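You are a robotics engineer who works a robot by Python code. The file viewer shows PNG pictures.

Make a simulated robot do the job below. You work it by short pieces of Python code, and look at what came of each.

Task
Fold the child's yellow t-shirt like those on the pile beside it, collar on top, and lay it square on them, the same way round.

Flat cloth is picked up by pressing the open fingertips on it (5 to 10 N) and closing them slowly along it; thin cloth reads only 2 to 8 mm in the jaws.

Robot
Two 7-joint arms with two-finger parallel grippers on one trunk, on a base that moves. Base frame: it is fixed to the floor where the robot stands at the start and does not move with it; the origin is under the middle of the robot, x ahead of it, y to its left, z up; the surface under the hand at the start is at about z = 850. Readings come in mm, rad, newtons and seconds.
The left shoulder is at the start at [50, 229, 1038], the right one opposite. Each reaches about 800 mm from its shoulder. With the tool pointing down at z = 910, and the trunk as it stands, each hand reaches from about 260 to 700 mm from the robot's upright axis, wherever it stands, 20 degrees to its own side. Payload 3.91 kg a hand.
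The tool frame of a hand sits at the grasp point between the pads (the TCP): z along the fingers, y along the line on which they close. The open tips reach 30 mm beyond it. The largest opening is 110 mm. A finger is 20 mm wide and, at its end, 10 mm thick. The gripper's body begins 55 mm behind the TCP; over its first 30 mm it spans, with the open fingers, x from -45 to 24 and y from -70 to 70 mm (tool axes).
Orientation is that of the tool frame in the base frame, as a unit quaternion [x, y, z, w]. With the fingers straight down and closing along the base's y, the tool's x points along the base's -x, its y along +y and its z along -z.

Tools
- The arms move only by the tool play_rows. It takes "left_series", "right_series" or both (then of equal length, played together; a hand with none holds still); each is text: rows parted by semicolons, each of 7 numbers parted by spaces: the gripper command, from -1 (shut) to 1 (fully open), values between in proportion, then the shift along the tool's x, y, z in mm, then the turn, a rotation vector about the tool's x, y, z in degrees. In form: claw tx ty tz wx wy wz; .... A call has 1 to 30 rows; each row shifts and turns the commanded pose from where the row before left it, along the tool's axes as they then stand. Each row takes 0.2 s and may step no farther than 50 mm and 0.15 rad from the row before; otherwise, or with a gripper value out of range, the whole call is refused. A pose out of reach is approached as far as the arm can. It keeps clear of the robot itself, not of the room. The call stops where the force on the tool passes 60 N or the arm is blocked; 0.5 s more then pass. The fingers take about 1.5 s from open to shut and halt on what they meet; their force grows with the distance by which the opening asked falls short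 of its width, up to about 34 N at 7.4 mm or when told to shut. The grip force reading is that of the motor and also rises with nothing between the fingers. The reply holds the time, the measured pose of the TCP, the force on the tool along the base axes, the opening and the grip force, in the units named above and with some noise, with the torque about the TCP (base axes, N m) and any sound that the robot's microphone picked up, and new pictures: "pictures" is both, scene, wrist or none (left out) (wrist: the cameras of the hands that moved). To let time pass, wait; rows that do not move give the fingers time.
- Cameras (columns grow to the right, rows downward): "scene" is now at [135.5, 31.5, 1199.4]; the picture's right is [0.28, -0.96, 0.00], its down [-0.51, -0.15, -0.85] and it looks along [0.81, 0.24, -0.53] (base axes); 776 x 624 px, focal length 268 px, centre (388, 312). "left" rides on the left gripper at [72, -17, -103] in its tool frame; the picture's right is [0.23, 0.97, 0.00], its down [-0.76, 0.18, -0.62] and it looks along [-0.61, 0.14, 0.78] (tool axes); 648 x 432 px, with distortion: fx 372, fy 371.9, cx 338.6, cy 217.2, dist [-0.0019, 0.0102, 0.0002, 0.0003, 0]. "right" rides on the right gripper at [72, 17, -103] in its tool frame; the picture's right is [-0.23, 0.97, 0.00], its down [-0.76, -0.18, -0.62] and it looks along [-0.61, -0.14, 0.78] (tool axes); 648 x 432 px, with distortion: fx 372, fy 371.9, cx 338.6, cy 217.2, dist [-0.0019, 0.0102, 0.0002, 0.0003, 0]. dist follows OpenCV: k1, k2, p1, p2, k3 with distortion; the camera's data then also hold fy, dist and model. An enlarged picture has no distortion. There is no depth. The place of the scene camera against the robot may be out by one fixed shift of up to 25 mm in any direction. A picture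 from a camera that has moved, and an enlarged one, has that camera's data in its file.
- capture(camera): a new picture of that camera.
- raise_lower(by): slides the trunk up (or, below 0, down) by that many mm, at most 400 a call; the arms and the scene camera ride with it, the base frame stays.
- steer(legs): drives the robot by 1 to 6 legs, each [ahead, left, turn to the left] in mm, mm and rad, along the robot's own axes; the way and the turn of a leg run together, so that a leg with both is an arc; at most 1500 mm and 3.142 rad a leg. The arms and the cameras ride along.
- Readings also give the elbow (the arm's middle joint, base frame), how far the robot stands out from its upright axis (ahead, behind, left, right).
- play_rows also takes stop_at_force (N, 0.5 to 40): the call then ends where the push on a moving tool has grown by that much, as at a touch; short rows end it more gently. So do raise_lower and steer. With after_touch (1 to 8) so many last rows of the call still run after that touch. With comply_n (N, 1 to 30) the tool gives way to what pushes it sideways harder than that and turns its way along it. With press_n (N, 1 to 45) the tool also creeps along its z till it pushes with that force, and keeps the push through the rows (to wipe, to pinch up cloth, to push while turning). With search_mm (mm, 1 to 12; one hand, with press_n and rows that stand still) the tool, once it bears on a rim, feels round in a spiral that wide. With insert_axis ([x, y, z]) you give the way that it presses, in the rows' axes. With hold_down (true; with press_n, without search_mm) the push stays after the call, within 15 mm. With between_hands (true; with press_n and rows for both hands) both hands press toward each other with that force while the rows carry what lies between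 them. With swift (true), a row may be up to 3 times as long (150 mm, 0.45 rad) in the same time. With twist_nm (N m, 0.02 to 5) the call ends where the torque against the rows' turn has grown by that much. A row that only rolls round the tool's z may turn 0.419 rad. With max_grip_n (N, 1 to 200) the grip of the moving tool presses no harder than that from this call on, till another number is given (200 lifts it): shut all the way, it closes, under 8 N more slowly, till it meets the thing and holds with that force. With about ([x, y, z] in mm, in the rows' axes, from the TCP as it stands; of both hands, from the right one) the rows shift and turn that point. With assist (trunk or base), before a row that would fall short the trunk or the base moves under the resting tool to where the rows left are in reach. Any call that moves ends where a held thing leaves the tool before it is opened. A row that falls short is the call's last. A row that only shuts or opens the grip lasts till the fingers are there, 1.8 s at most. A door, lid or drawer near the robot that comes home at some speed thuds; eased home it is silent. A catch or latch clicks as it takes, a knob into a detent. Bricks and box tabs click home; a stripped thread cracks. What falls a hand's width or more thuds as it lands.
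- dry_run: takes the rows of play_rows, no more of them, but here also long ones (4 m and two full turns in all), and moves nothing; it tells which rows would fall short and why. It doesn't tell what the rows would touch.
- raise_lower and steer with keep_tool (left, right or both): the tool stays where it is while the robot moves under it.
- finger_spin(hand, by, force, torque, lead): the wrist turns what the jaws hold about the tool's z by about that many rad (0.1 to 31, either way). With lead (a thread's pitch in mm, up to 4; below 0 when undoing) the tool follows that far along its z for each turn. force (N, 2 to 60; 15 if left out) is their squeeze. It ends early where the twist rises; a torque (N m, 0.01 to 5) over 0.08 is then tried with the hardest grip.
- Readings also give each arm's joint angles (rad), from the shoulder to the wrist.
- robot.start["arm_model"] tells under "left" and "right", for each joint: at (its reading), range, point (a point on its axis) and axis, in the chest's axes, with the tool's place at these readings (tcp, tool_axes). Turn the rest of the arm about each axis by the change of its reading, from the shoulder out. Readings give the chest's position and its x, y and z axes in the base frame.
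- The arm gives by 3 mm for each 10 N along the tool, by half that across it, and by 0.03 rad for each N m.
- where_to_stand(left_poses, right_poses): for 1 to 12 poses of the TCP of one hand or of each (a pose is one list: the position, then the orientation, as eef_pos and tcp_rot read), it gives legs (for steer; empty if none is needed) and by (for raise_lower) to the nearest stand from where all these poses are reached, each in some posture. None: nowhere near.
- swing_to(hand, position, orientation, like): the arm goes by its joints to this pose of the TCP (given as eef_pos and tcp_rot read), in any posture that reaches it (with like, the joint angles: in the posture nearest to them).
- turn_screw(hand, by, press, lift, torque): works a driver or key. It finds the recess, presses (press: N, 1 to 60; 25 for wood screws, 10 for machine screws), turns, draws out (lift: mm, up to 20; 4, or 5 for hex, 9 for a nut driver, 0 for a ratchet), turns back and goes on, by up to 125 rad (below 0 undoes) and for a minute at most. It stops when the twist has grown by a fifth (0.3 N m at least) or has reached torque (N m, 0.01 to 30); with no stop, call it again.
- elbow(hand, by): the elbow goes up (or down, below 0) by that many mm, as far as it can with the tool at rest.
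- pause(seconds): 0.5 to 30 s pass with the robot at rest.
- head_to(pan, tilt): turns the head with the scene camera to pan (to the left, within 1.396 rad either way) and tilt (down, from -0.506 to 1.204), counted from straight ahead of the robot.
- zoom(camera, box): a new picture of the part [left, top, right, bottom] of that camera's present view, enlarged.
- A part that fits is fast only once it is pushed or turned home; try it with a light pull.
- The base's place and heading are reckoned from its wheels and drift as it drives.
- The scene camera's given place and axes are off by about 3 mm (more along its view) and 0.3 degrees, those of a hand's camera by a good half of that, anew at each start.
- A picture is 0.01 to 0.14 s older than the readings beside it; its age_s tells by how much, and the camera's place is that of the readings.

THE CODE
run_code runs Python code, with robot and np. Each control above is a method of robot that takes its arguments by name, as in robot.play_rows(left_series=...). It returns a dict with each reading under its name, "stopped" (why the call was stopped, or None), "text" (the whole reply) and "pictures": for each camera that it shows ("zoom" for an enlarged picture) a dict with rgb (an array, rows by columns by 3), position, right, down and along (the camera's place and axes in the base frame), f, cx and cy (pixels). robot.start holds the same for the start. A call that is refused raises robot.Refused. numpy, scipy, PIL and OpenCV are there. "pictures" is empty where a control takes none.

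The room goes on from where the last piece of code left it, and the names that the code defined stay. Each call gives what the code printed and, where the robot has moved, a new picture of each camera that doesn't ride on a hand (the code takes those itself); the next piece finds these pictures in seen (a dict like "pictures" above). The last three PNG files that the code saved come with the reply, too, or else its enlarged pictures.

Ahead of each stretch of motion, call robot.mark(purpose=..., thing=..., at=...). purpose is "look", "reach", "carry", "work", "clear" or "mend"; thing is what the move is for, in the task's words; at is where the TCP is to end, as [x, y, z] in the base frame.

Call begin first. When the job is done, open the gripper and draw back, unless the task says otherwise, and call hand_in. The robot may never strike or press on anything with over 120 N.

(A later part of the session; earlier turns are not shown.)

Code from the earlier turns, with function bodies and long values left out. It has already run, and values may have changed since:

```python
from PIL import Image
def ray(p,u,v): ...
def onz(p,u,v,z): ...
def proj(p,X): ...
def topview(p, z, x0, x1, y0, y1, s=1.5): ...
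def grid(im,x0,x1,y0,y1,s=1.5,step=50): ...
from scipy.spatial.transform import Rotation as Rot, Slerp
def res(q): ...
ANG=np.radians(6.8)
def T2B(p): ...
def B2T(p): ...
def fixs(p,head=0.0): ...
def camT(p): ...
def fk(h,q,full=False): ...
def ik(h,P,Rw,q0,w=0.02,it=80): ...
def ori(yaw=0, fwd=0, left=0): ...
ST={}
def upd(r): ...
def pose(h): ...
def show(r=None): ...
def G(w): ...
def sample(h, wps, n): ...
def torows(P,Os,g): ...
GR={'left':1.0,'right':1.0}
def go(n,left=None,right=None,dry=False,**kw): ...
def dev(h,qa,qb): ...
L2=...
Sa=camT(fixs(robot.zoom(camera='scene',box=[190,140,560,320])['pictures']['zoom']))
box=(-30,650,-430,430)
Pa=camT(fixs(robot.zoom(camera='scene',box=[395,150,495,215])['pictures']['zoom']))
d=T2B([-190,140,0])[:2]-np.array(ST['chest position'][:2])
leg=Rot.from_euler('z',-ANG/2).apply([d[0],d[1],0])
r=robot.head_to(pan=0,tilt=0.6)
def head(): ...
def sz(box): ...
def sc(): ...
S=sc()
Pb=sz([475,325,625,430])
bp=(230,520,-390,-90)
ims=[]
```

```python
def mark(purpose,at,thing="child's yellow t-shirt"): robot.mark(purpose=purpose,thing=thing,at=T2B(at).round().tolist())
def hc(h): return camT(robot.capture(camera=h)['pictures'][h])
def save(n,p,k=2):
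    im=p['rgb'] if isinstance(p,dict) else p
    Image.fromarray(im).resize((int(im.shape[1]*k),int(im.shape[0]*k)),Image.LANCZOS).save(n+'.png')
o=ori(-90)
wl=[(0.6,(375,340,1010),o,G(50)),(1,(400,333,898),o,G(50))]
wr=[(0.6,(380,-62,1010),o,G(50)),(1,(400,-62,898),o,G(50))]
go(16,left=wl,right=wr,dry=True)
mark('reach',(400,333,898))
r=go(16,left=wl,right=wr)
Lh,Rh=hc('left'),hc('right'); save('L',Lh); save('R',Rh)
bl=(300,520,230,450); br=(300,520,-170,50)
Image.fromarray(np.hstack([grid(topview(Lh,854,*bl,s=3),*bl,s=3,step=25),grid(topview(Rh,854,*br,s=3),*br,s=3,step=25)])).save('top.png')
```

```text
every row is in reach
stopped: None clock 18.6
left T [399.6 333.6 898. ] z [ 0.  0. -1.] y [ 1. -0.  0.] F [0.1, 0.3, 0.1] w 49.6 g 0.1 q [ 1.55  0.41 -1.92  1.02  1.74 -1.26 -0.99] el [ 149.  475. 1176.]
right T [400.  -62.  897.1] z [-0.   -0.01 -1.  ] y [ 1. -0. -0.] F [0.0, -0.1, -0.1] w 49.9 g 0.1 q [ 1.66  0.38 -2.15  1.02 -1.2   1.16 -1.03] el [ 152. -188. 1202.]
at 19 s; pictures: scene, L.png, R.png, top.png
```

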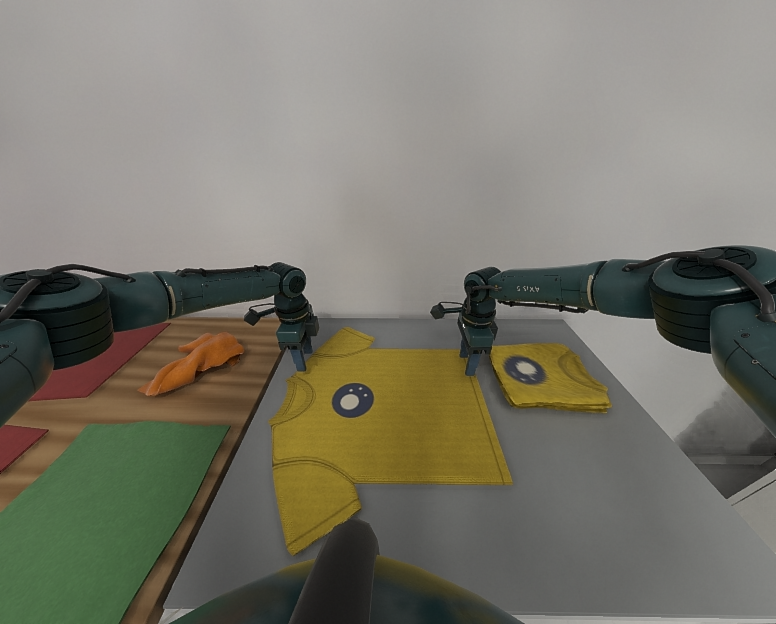

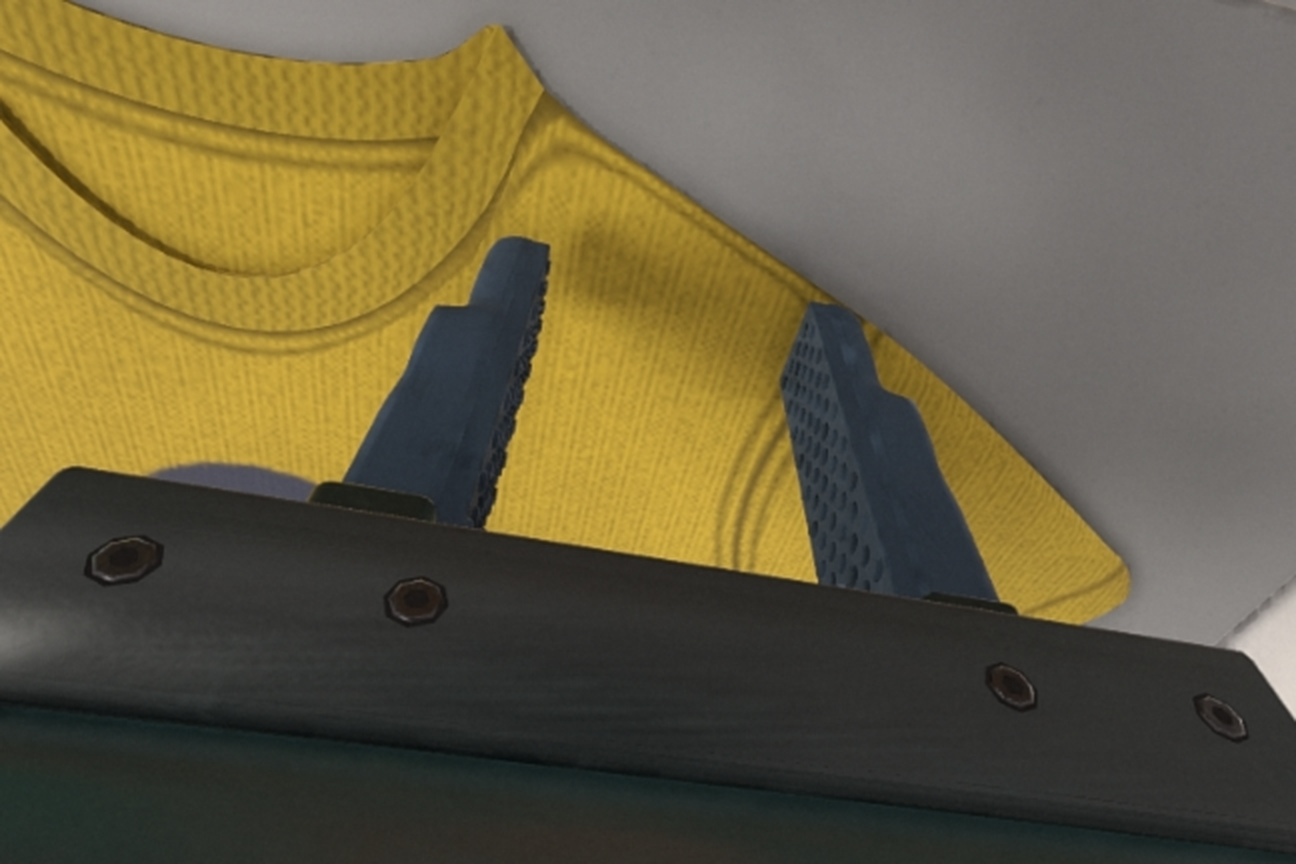

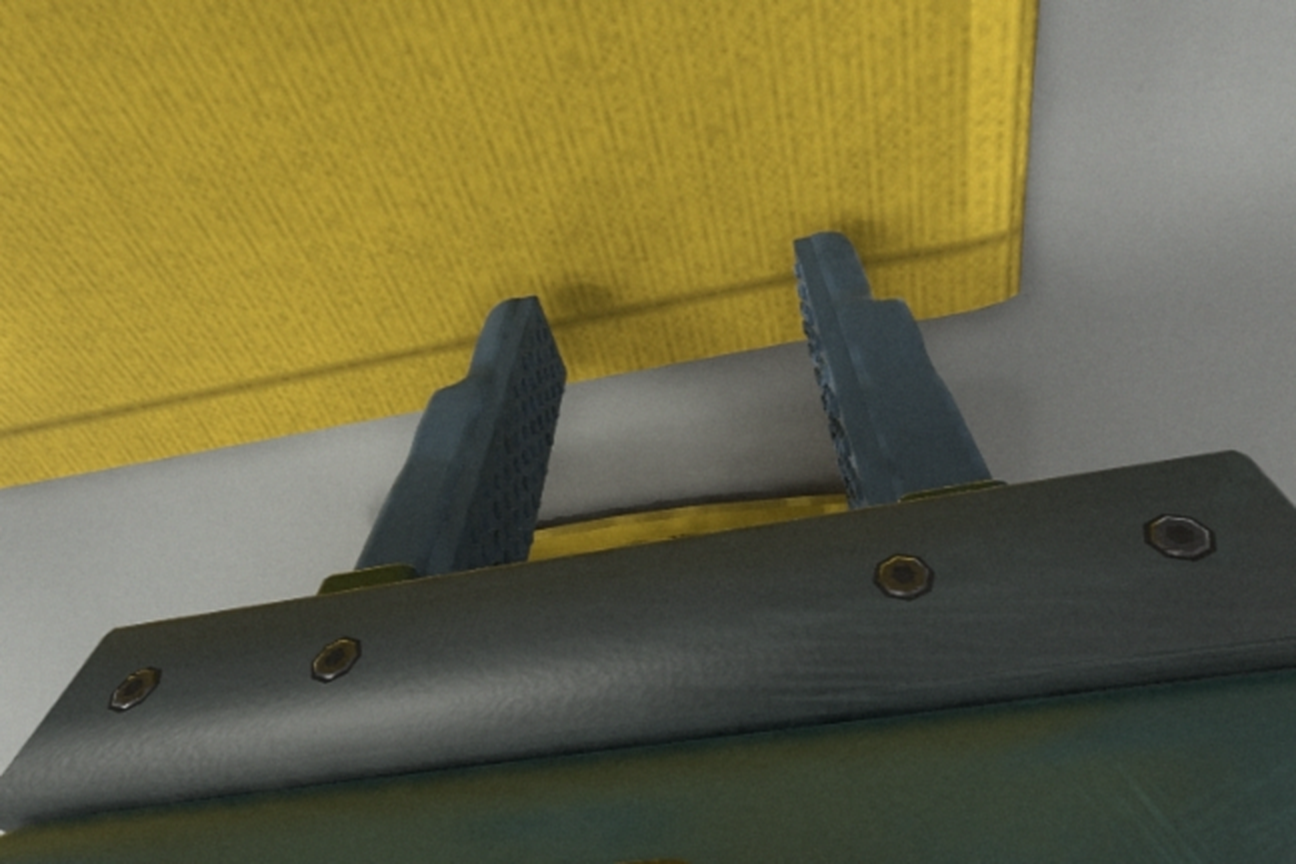

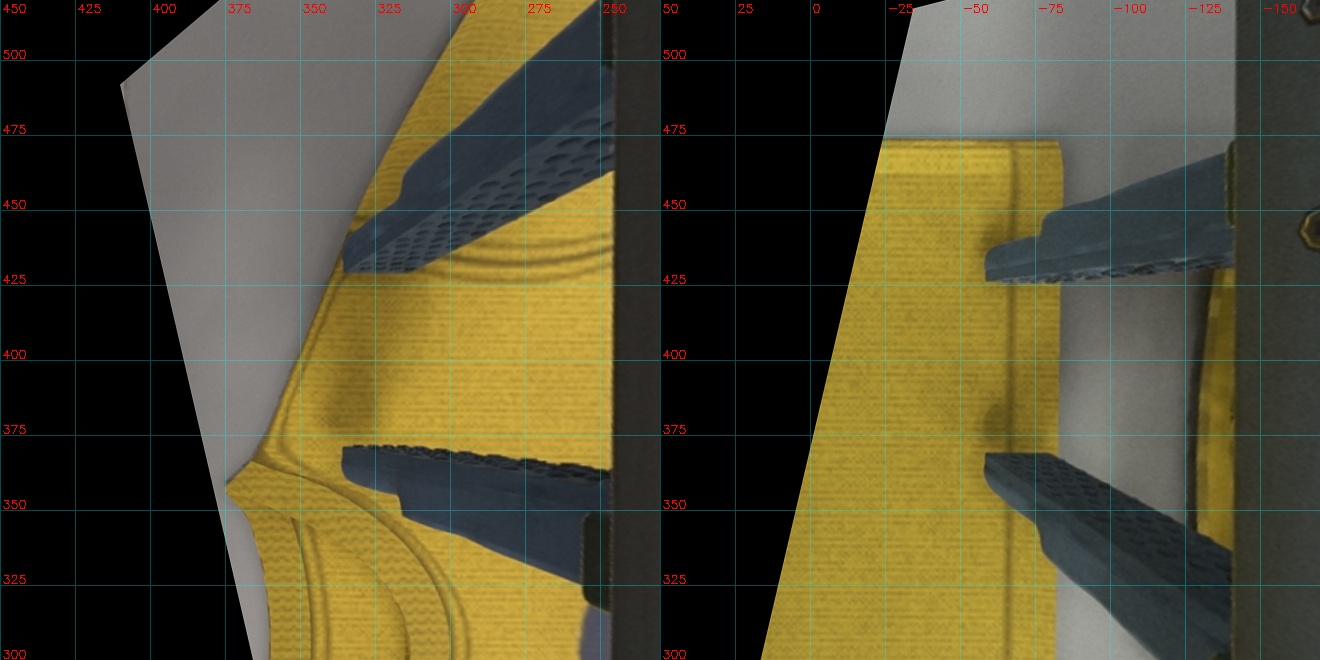

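```python
mark('reach',(397,330,883))
r=go(3,left=[(1,(397,330,886),o,G(50))],right=[(1,(401,-68,886),o,G(50))])
def rows(gs): return '; '.join('%.3f 0 0 0 0 0 0'%g for g in gs)
s=rows([G(50)]*5)
r=robot.play_rows(left_series=s,right_series=s,press_n=7); show(r); print(r['text'][:300])
```

```text
stopped: None clock 19.7
left T [397.4 330.2 886. ] z [ 0.  0. -1.] y [ 1. -0.  0.] F [0.2, 0.3, 0.2] w 49.6 g 0.0 q [ 1.53  0.4  -1.92  1.02  1.73 -1.24 -0.98] el [ 149.  473. 1169.]
right T [400.9 -68.3 886.9] z [ 0.  0. -1.] y [ 1. -0.  0.] F [0.0, 0.2, 0.2] w 49.9 g 0.0 q [ 1.63  0.39 -2.15  1.   -1.2   1.14 -1.05] el [ 152. -190. 1194.]
stopped: None clock 20.8
left T [397.  329.9 877.6] z [ 0. -0. -1.] y [ 1. -0.  0.] F [-1.1, 0.7, 7.9] w 49.6 g 0.1 q [ 1.51  0.39 -1.92  1.    1.72 -1.23 -0.99] el [ 149.  470. 1163.]
right T [400.8 -67.8 884.6] z [ 0.  0. -1.] y [ 1. -0.  0.] F [-1.1, -0.4, 6.0] w 49.9 g 0.0 q [ 1.62  0.38 -2.15  1.   -1.2   1.14 -1.05] el [ 152. -189. 1193.]
clock: 20.8
left_eef_pos: [851.6, 375.3, 877.6]
left_tcp_rot: [0.665, 0.747, 0.001, 0.001]
left_force: [-1.1, 0.7, 7.9]
left_mean force: [0.02, 0.32, 1.43]
left_moment: [-0.07, 0.19, -0.01]
left_width: 49.6
left_gripper_force: 0.1
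left_joint angles: [1.51, 0.393, -1.915, 0.998, 1.724, -1.23, -0.986]
at 21 s; pictures: scene
```

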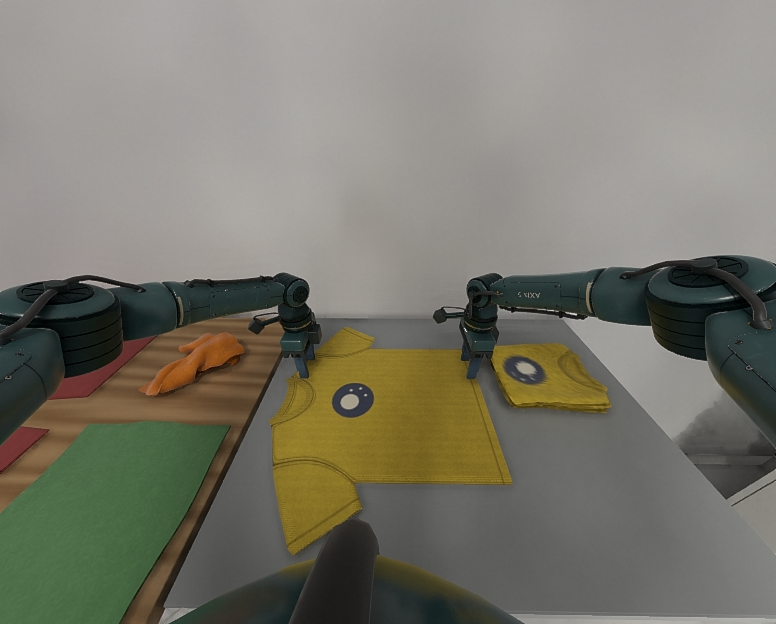

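```python
mark('work',(397,330,878))
s=rows(list(np.linspace(G(50),-1,13)[1:])+[-1,-1])
r=robot.play_rows(left_series=s,right_series=s,press_n=7); show(r); GR.update(left=-1,right=-1)
Lh,Rh=hc('left'),hc('right'); save('L',Lh); save('R',Rh)
save('S',sz([250,280,530,480]),1.5)
```

```text
stopped: None clock 26.2
left T [397.4 329.5 877.8] z [ 0. -0. -1.] y [1. 0. 0.] F [-0.7, -1.0, 6.2] w 4.1 g 34.2 q [ 1.5   0.39 -1.91  0.99  1.72 -1.23 -0.99] el [ 150.  470. 1162.]
right T [401.  -67.5 884.6] z [ 0.    0.01 -1.  ] y [1. 0. 0.] F [-1.0, -0.1, 7.9] w 6.1 g 19.4 q [ 1.62  0.38 -2.14  0.99 -1.2   1.14 -1.06] el [ 152. -189. 1191.]
at 26 s; pictures: scene, L.png, R.png, S.png
```

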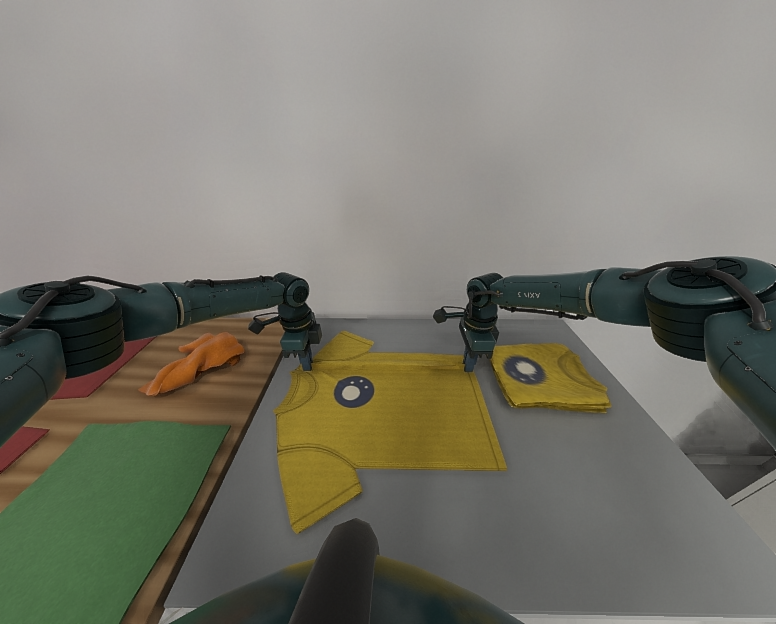

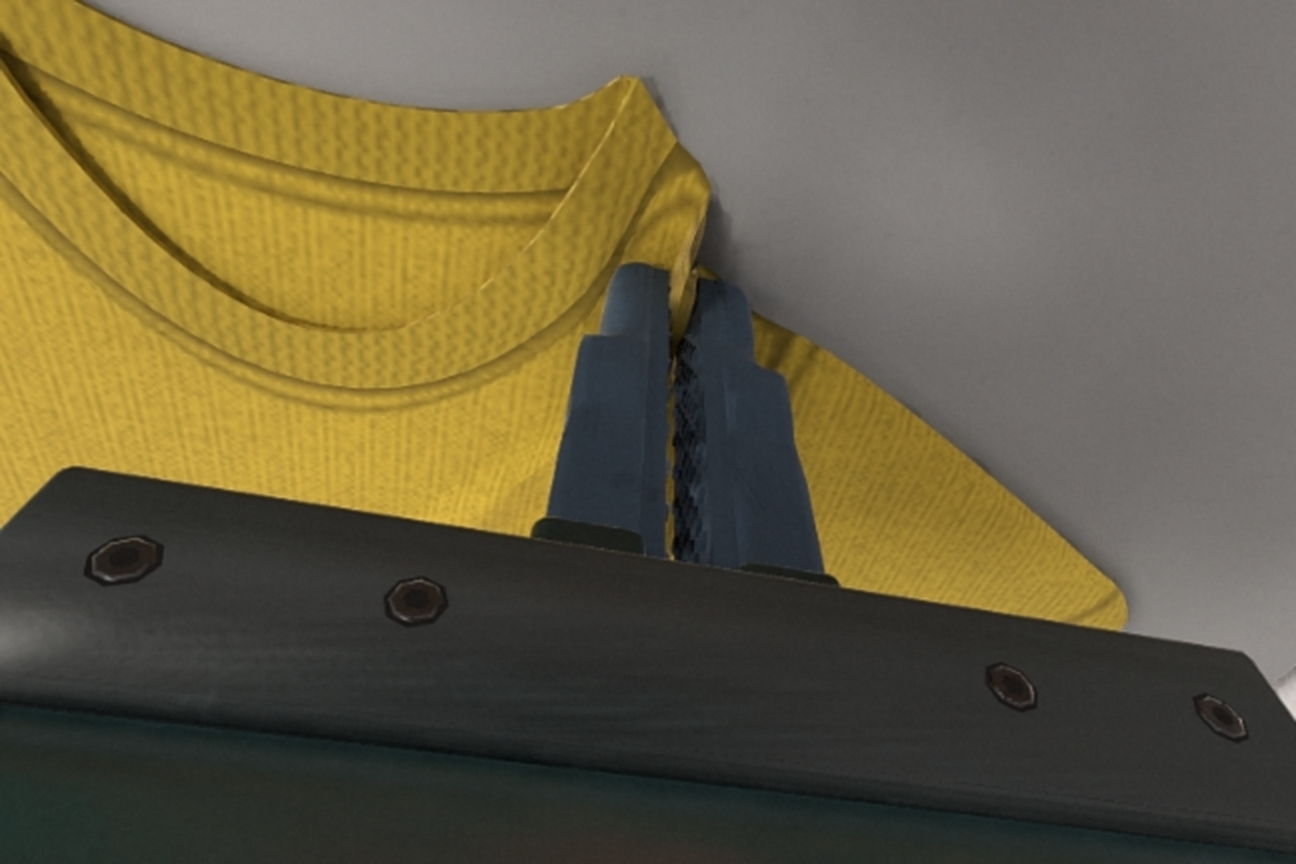

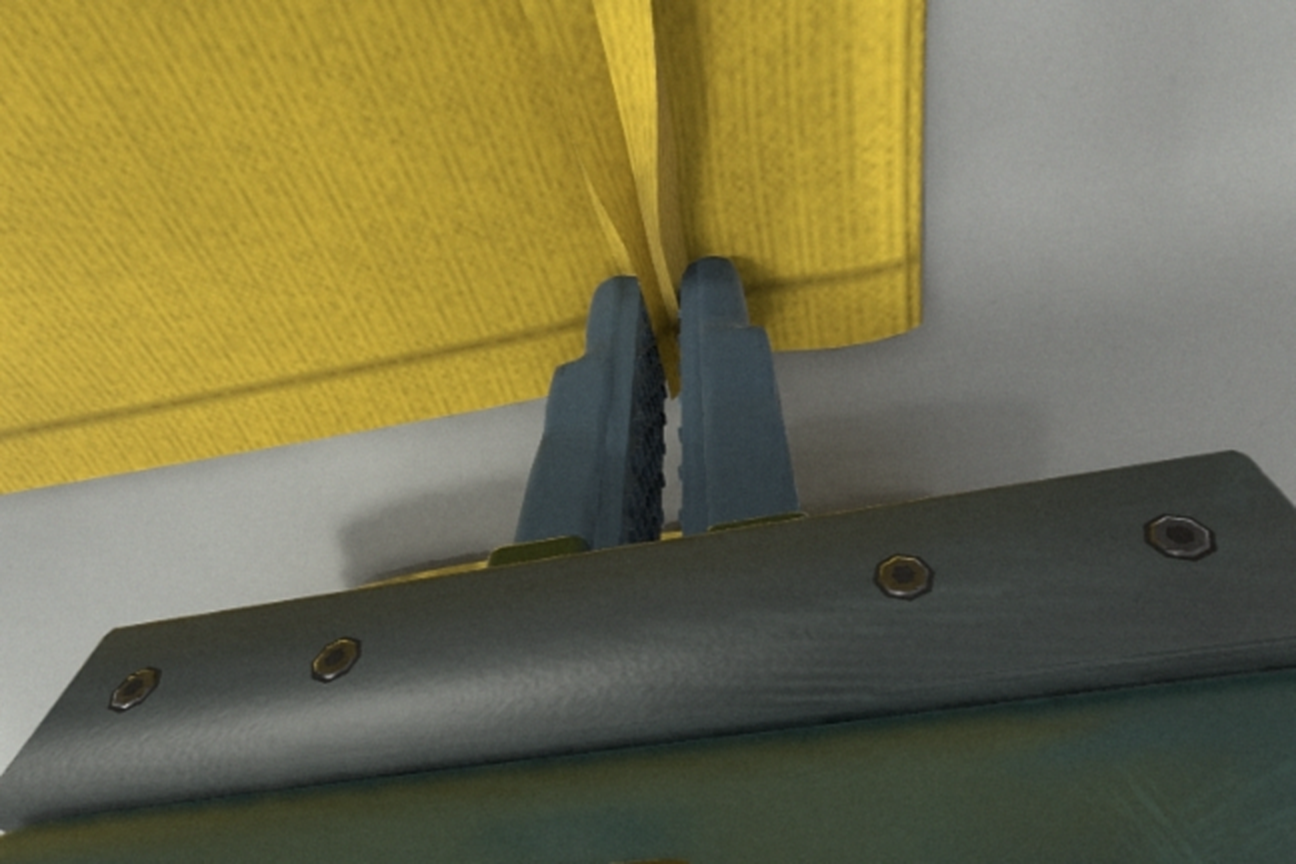

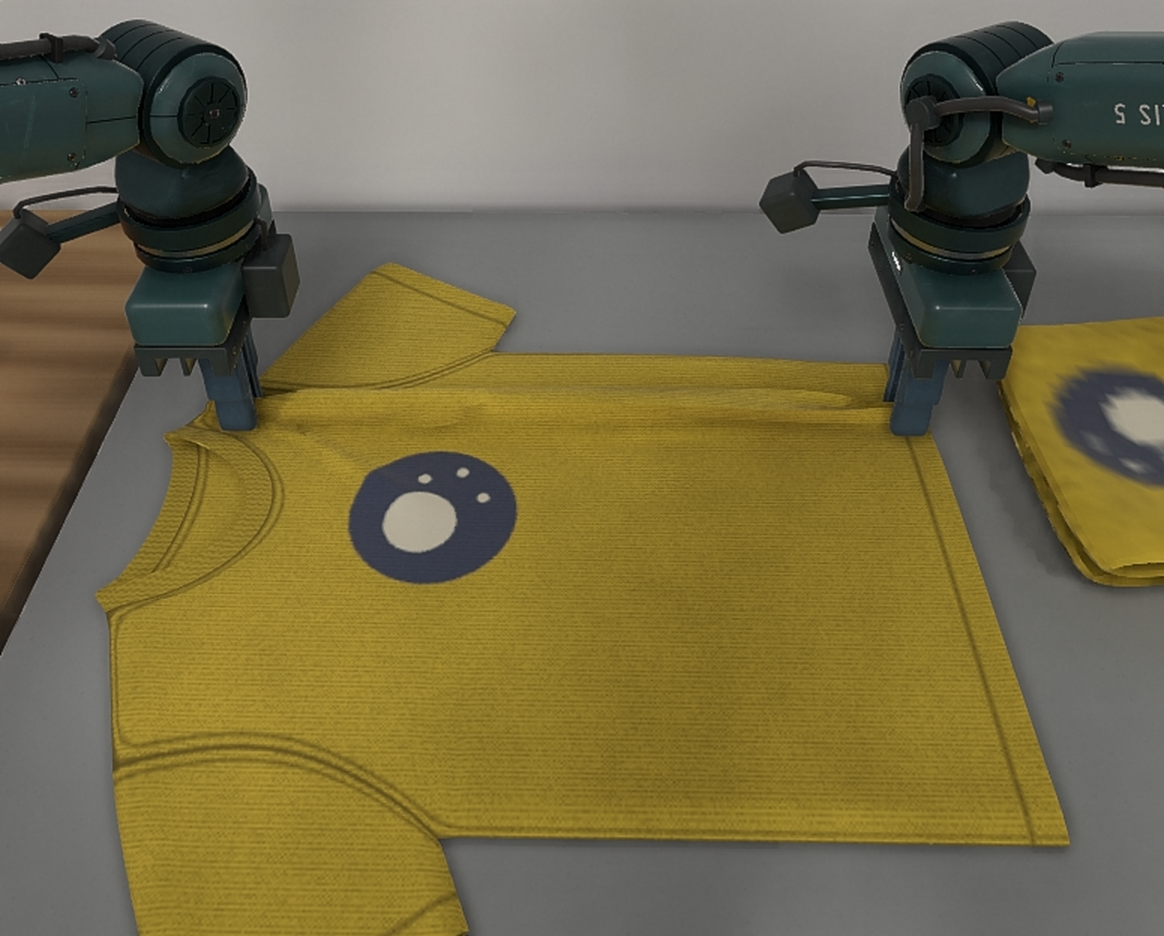

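```python
ZO={'left':847.7,'right':854.6}
def W(h,s,u,v,ht,o,g=-1):  # waypoint by fingertip position, ht over the table
    return (s,np.array([u,v,ZO[h]+ht])-30*o.apply([0,0,1]),o,g)
def tip(h):
    p,o=pose(h); t=p+30*o.apply([0,0,1]); t[2]-=ZO[h]; return t
VL,VR=330,-68
mark('work',(420,VL,1000))
r=go(8,left=[W('left',0.3,398,VL,22,ori(-90,2)),W('left',1,425,VL,130,ori(-90,18))],right=[W('right',0.3,402,VR,22,ori(-90,2)),W('right',1,429,VR,130,ori(-90,18))])
Lh,Rh=hc('left'),hc('right'); save('L',Lh); save('R',Rh)
save('S',sz([250,240,530,460]),1.5)
```

```text
stopped: None clock 28.7
left T [ 415.6  329.6 1001.9] z [ 0.31  0.   -0.95] y [ 0.95 -0.    0.31] F [0.0, -0.6, -0.5] w 3.8 g 33.7 q [ 1.76  0.55 -1.9   1.35  1.55 -1.17 -0.76] el [ 127.  516. 1233.]
right T [ 419.7  -68.2 1008.2] z [ 0.3  -0.   -0.95] y [0.95 0.   0.3 ] F [-0.3, 0.3, 0.0] w 5.5 g 33.6 q [ 1.92  0.53 -2.15  1.33 -1.39  1.03 -0.82] el [ 122. -230. 1271.]
at 29 s; pictures: scene, L.png, R.png, S.png
```

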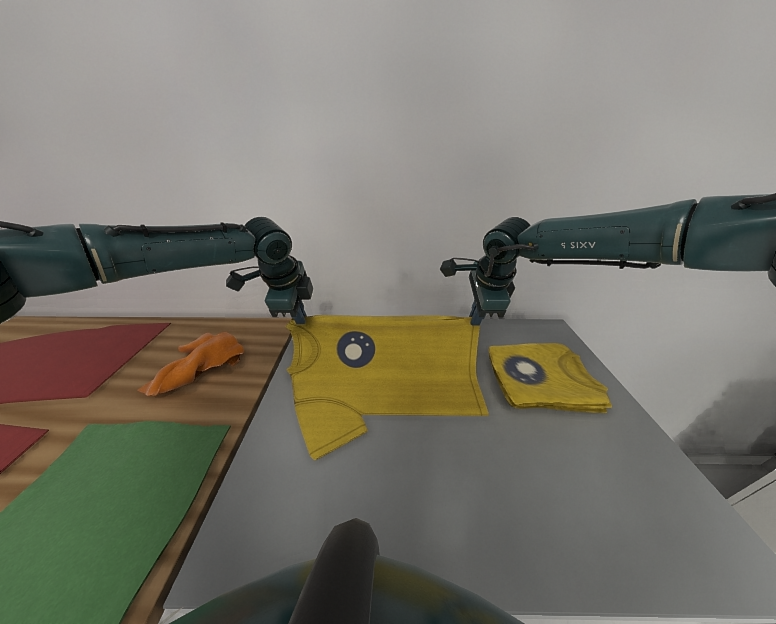

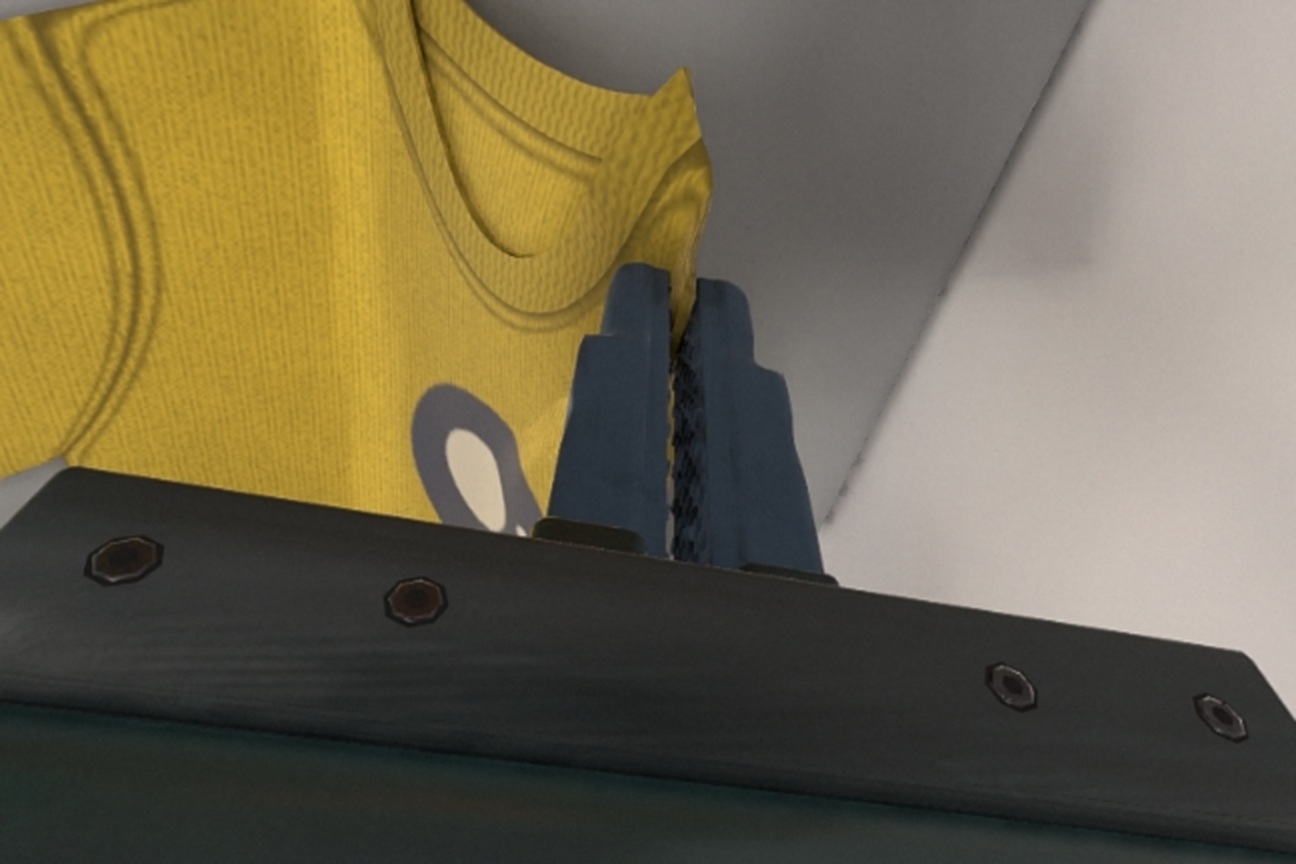

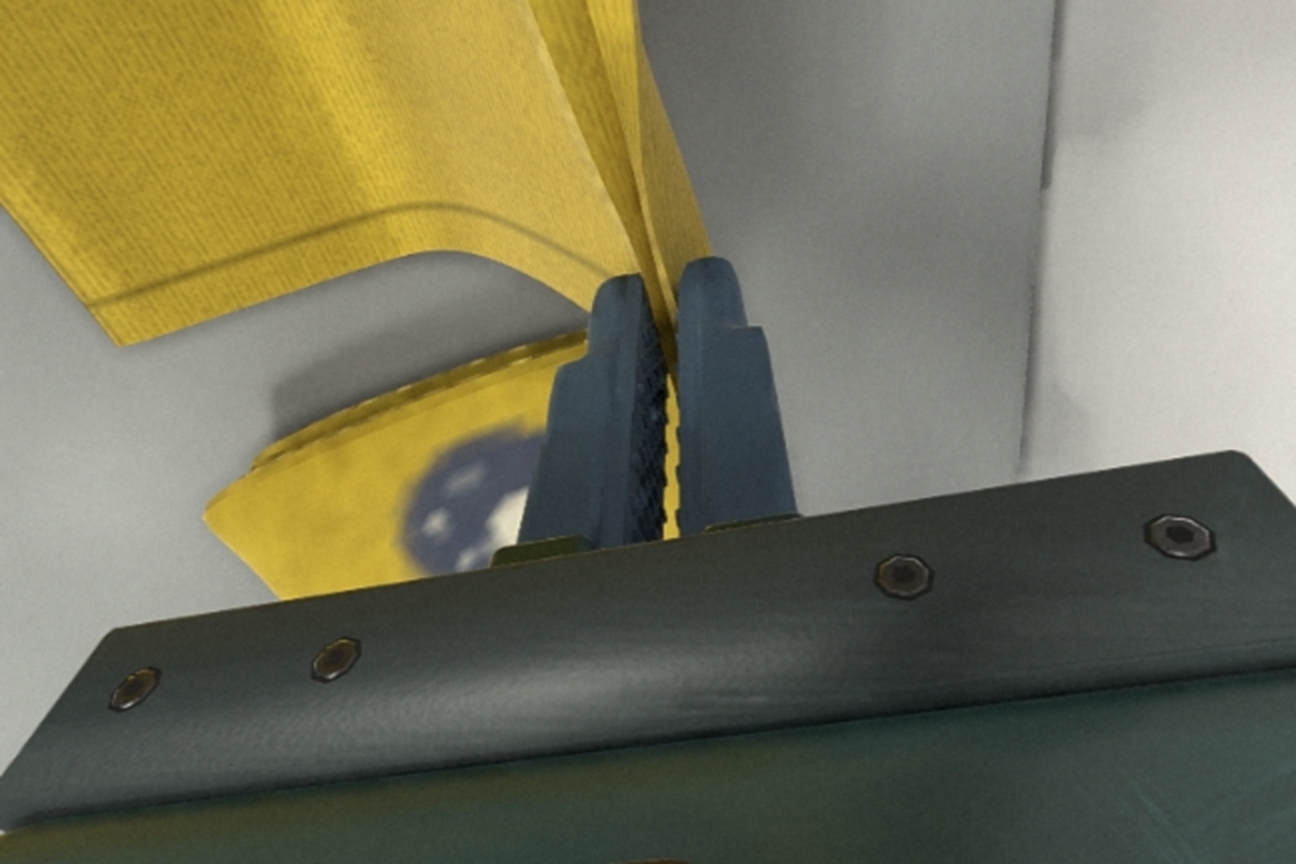

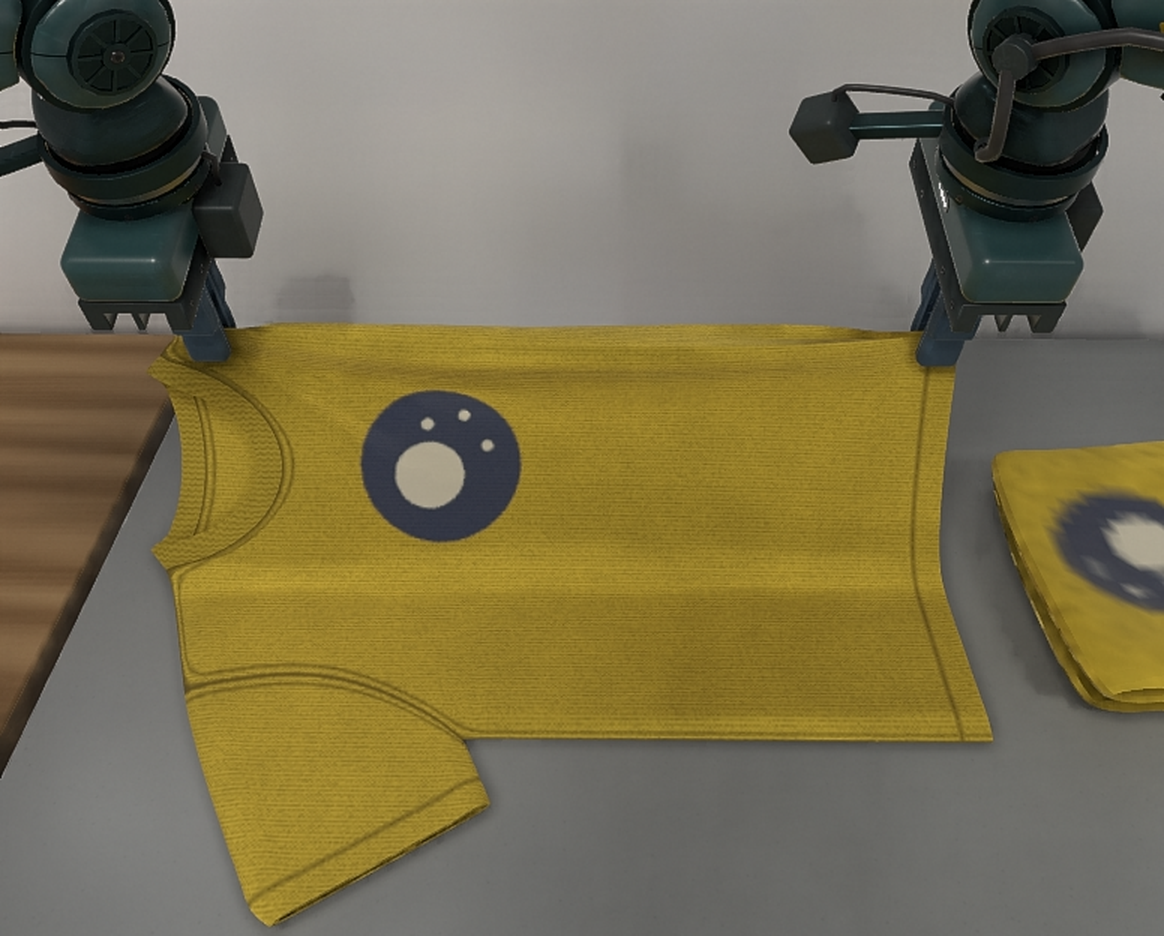

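```python
wl=[W('left',1,535,VL,355,ori(-90,52))]; wr=[W('right',1,539,VR,355,ori(-90,52))]
d=go(12,left=wl,right=wr,dry=True)
if 'every row' in d['text']:
    mark('work',wl[-1][1])
    r=go(12,left=wl,right=wr)
    Lh,Rh=hc('left'),hc('right'); save('L',Lh); save('R',Rh)
    Sx=sz([230,150,550,410]); save('S',Sx,1.5)
```

```text
every row is in reach
stopped: None clock 31.8
left T [ 511.4  329.8 1220.9] z [ 0.79  0.   -0.61] y [ 0.61 -0.    0.79] F [-0.4, -0.6, -0.5] w 3.5 g 34.3 q [ 2.    0.49 -1.81  1.19  1.3  -0.99 -0.74] el [ 116.  499. 1298.]
right T [ 514.7  -67.8 1229. ] z [ 0.79  0.   -0.61] y [0.61 0.01 0.79] F [-0.6, 0.9, 0.0] w 4.9 g 33.6 q [ 2.16  0.47 -2.11  1.18 -1.61  0.83 -0.77] el [ 101. -213. 1336.]
at 33 s; pictures: scene, L.png, R.png, S.png
```

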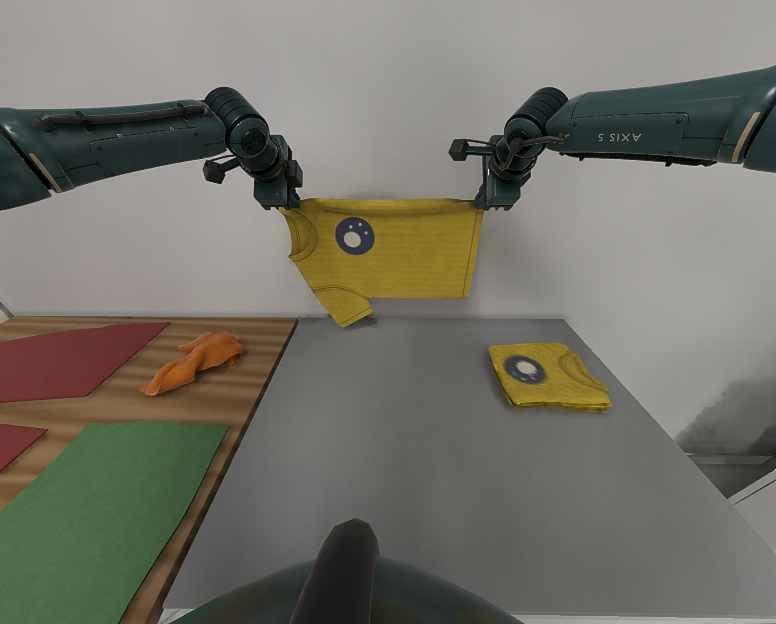

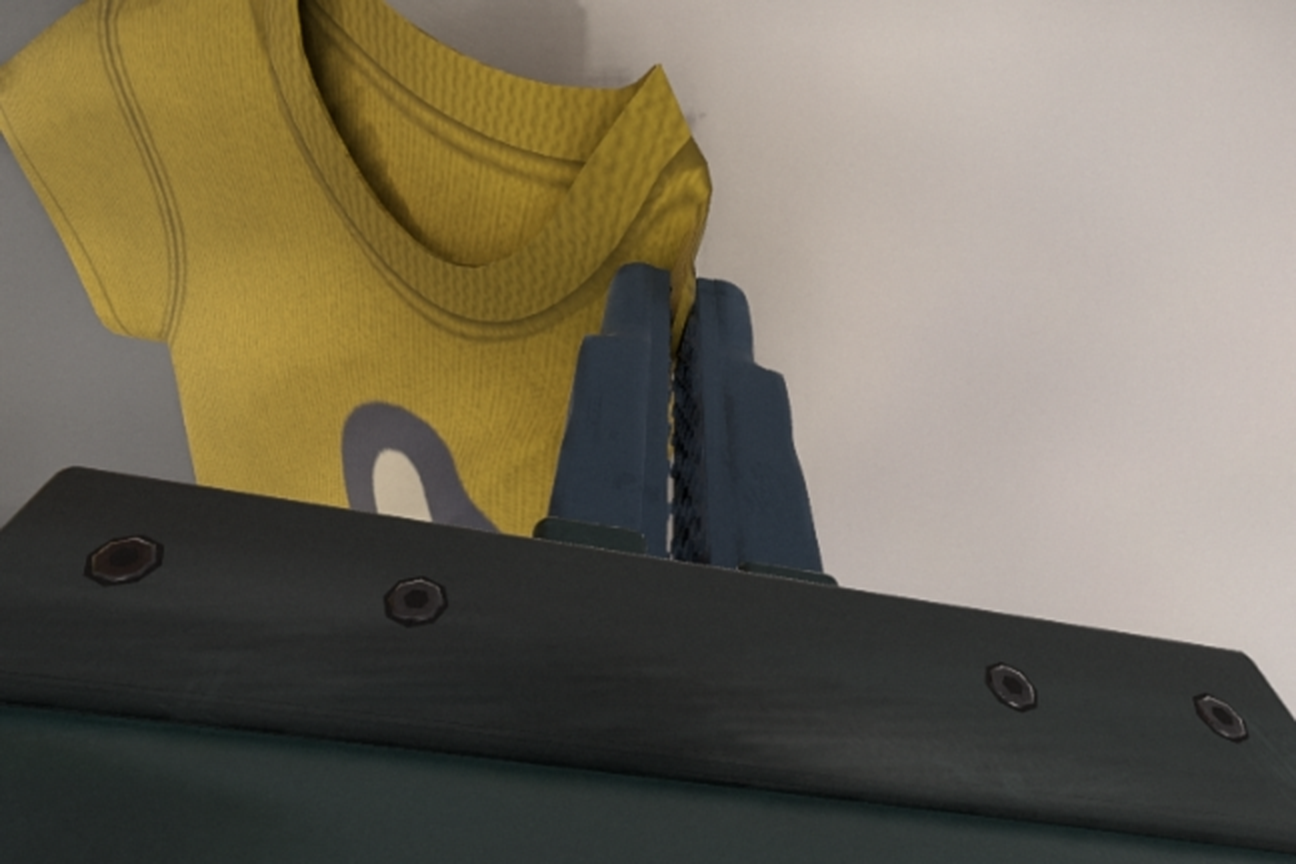

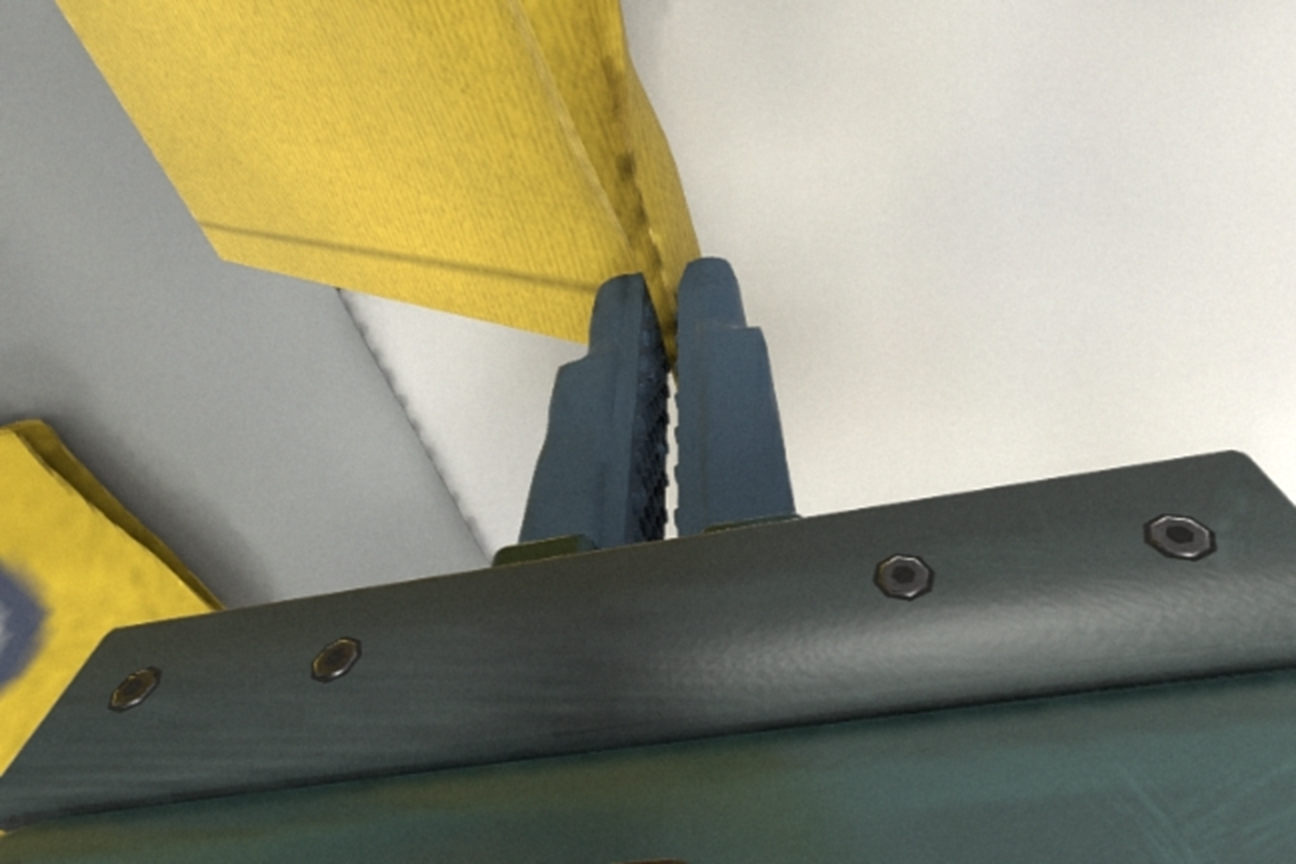

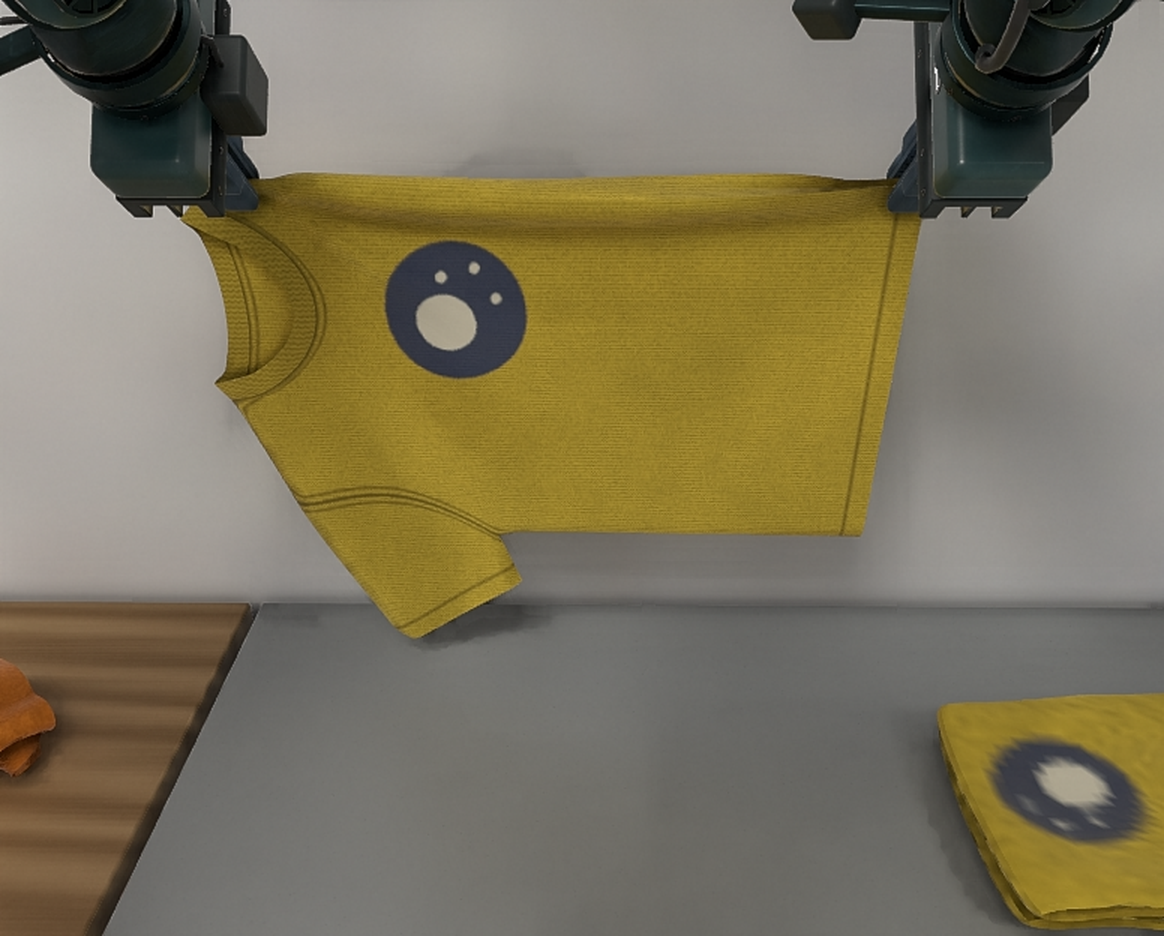

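```python
def path(h,v,du=0):
    return [W(h,0.10,508+du,v,338,ori(-90,51)),W(h,0.27,445+du,v,288,ori(-90,48)),W(h,0.62,305+du,v,150,ori(-90,38)),W(h,0.87,205+du,v,52,ori(-90,31)),W(h,1,165+du,v,14,ori(-90,30))]
wl=path('left',VL); wr=path('right',VR,4)
d=go(26,left=wl,right=wr,dry=True)
if 'every row' in d['text']:
    mark('work',wl[-1][1])
    r=go(26,left=wl,right=wr)
    Lh,Rh=hc('left'),hc('right'); save('L',Lh); save('R',Rh)
    Sx=sz([220,300,560,570]); save('S',Sx,1.5)
```

```text
every row is in reach
stopped: None clock 39.0
left T [149.2 330.  888.8] z [ 0.5  -0.   -0.87] y [0.87 0.   0.5 ] F [0.2, -0.5, -0.1] w 3.5 g 34.0 q [ 1.55  0.92 -2.18  2.46  0.5  -1.28  0.25] el [  56.  607. 1171.]
right T [152.2 -64.8 897.1] z [ 0.5   0.01 -0.87] y [ 0.87 -0.01  0.5 ] F [-0.4, 0.3, 0.3] w 4.9 g 34.1 q [ 1.55  1.02 -2.15  2.48 -2.62  1.25  0.16] el [  34. -345. 1173.]
at 39 s; pictures: scene, L.png, R.png, S.png
```

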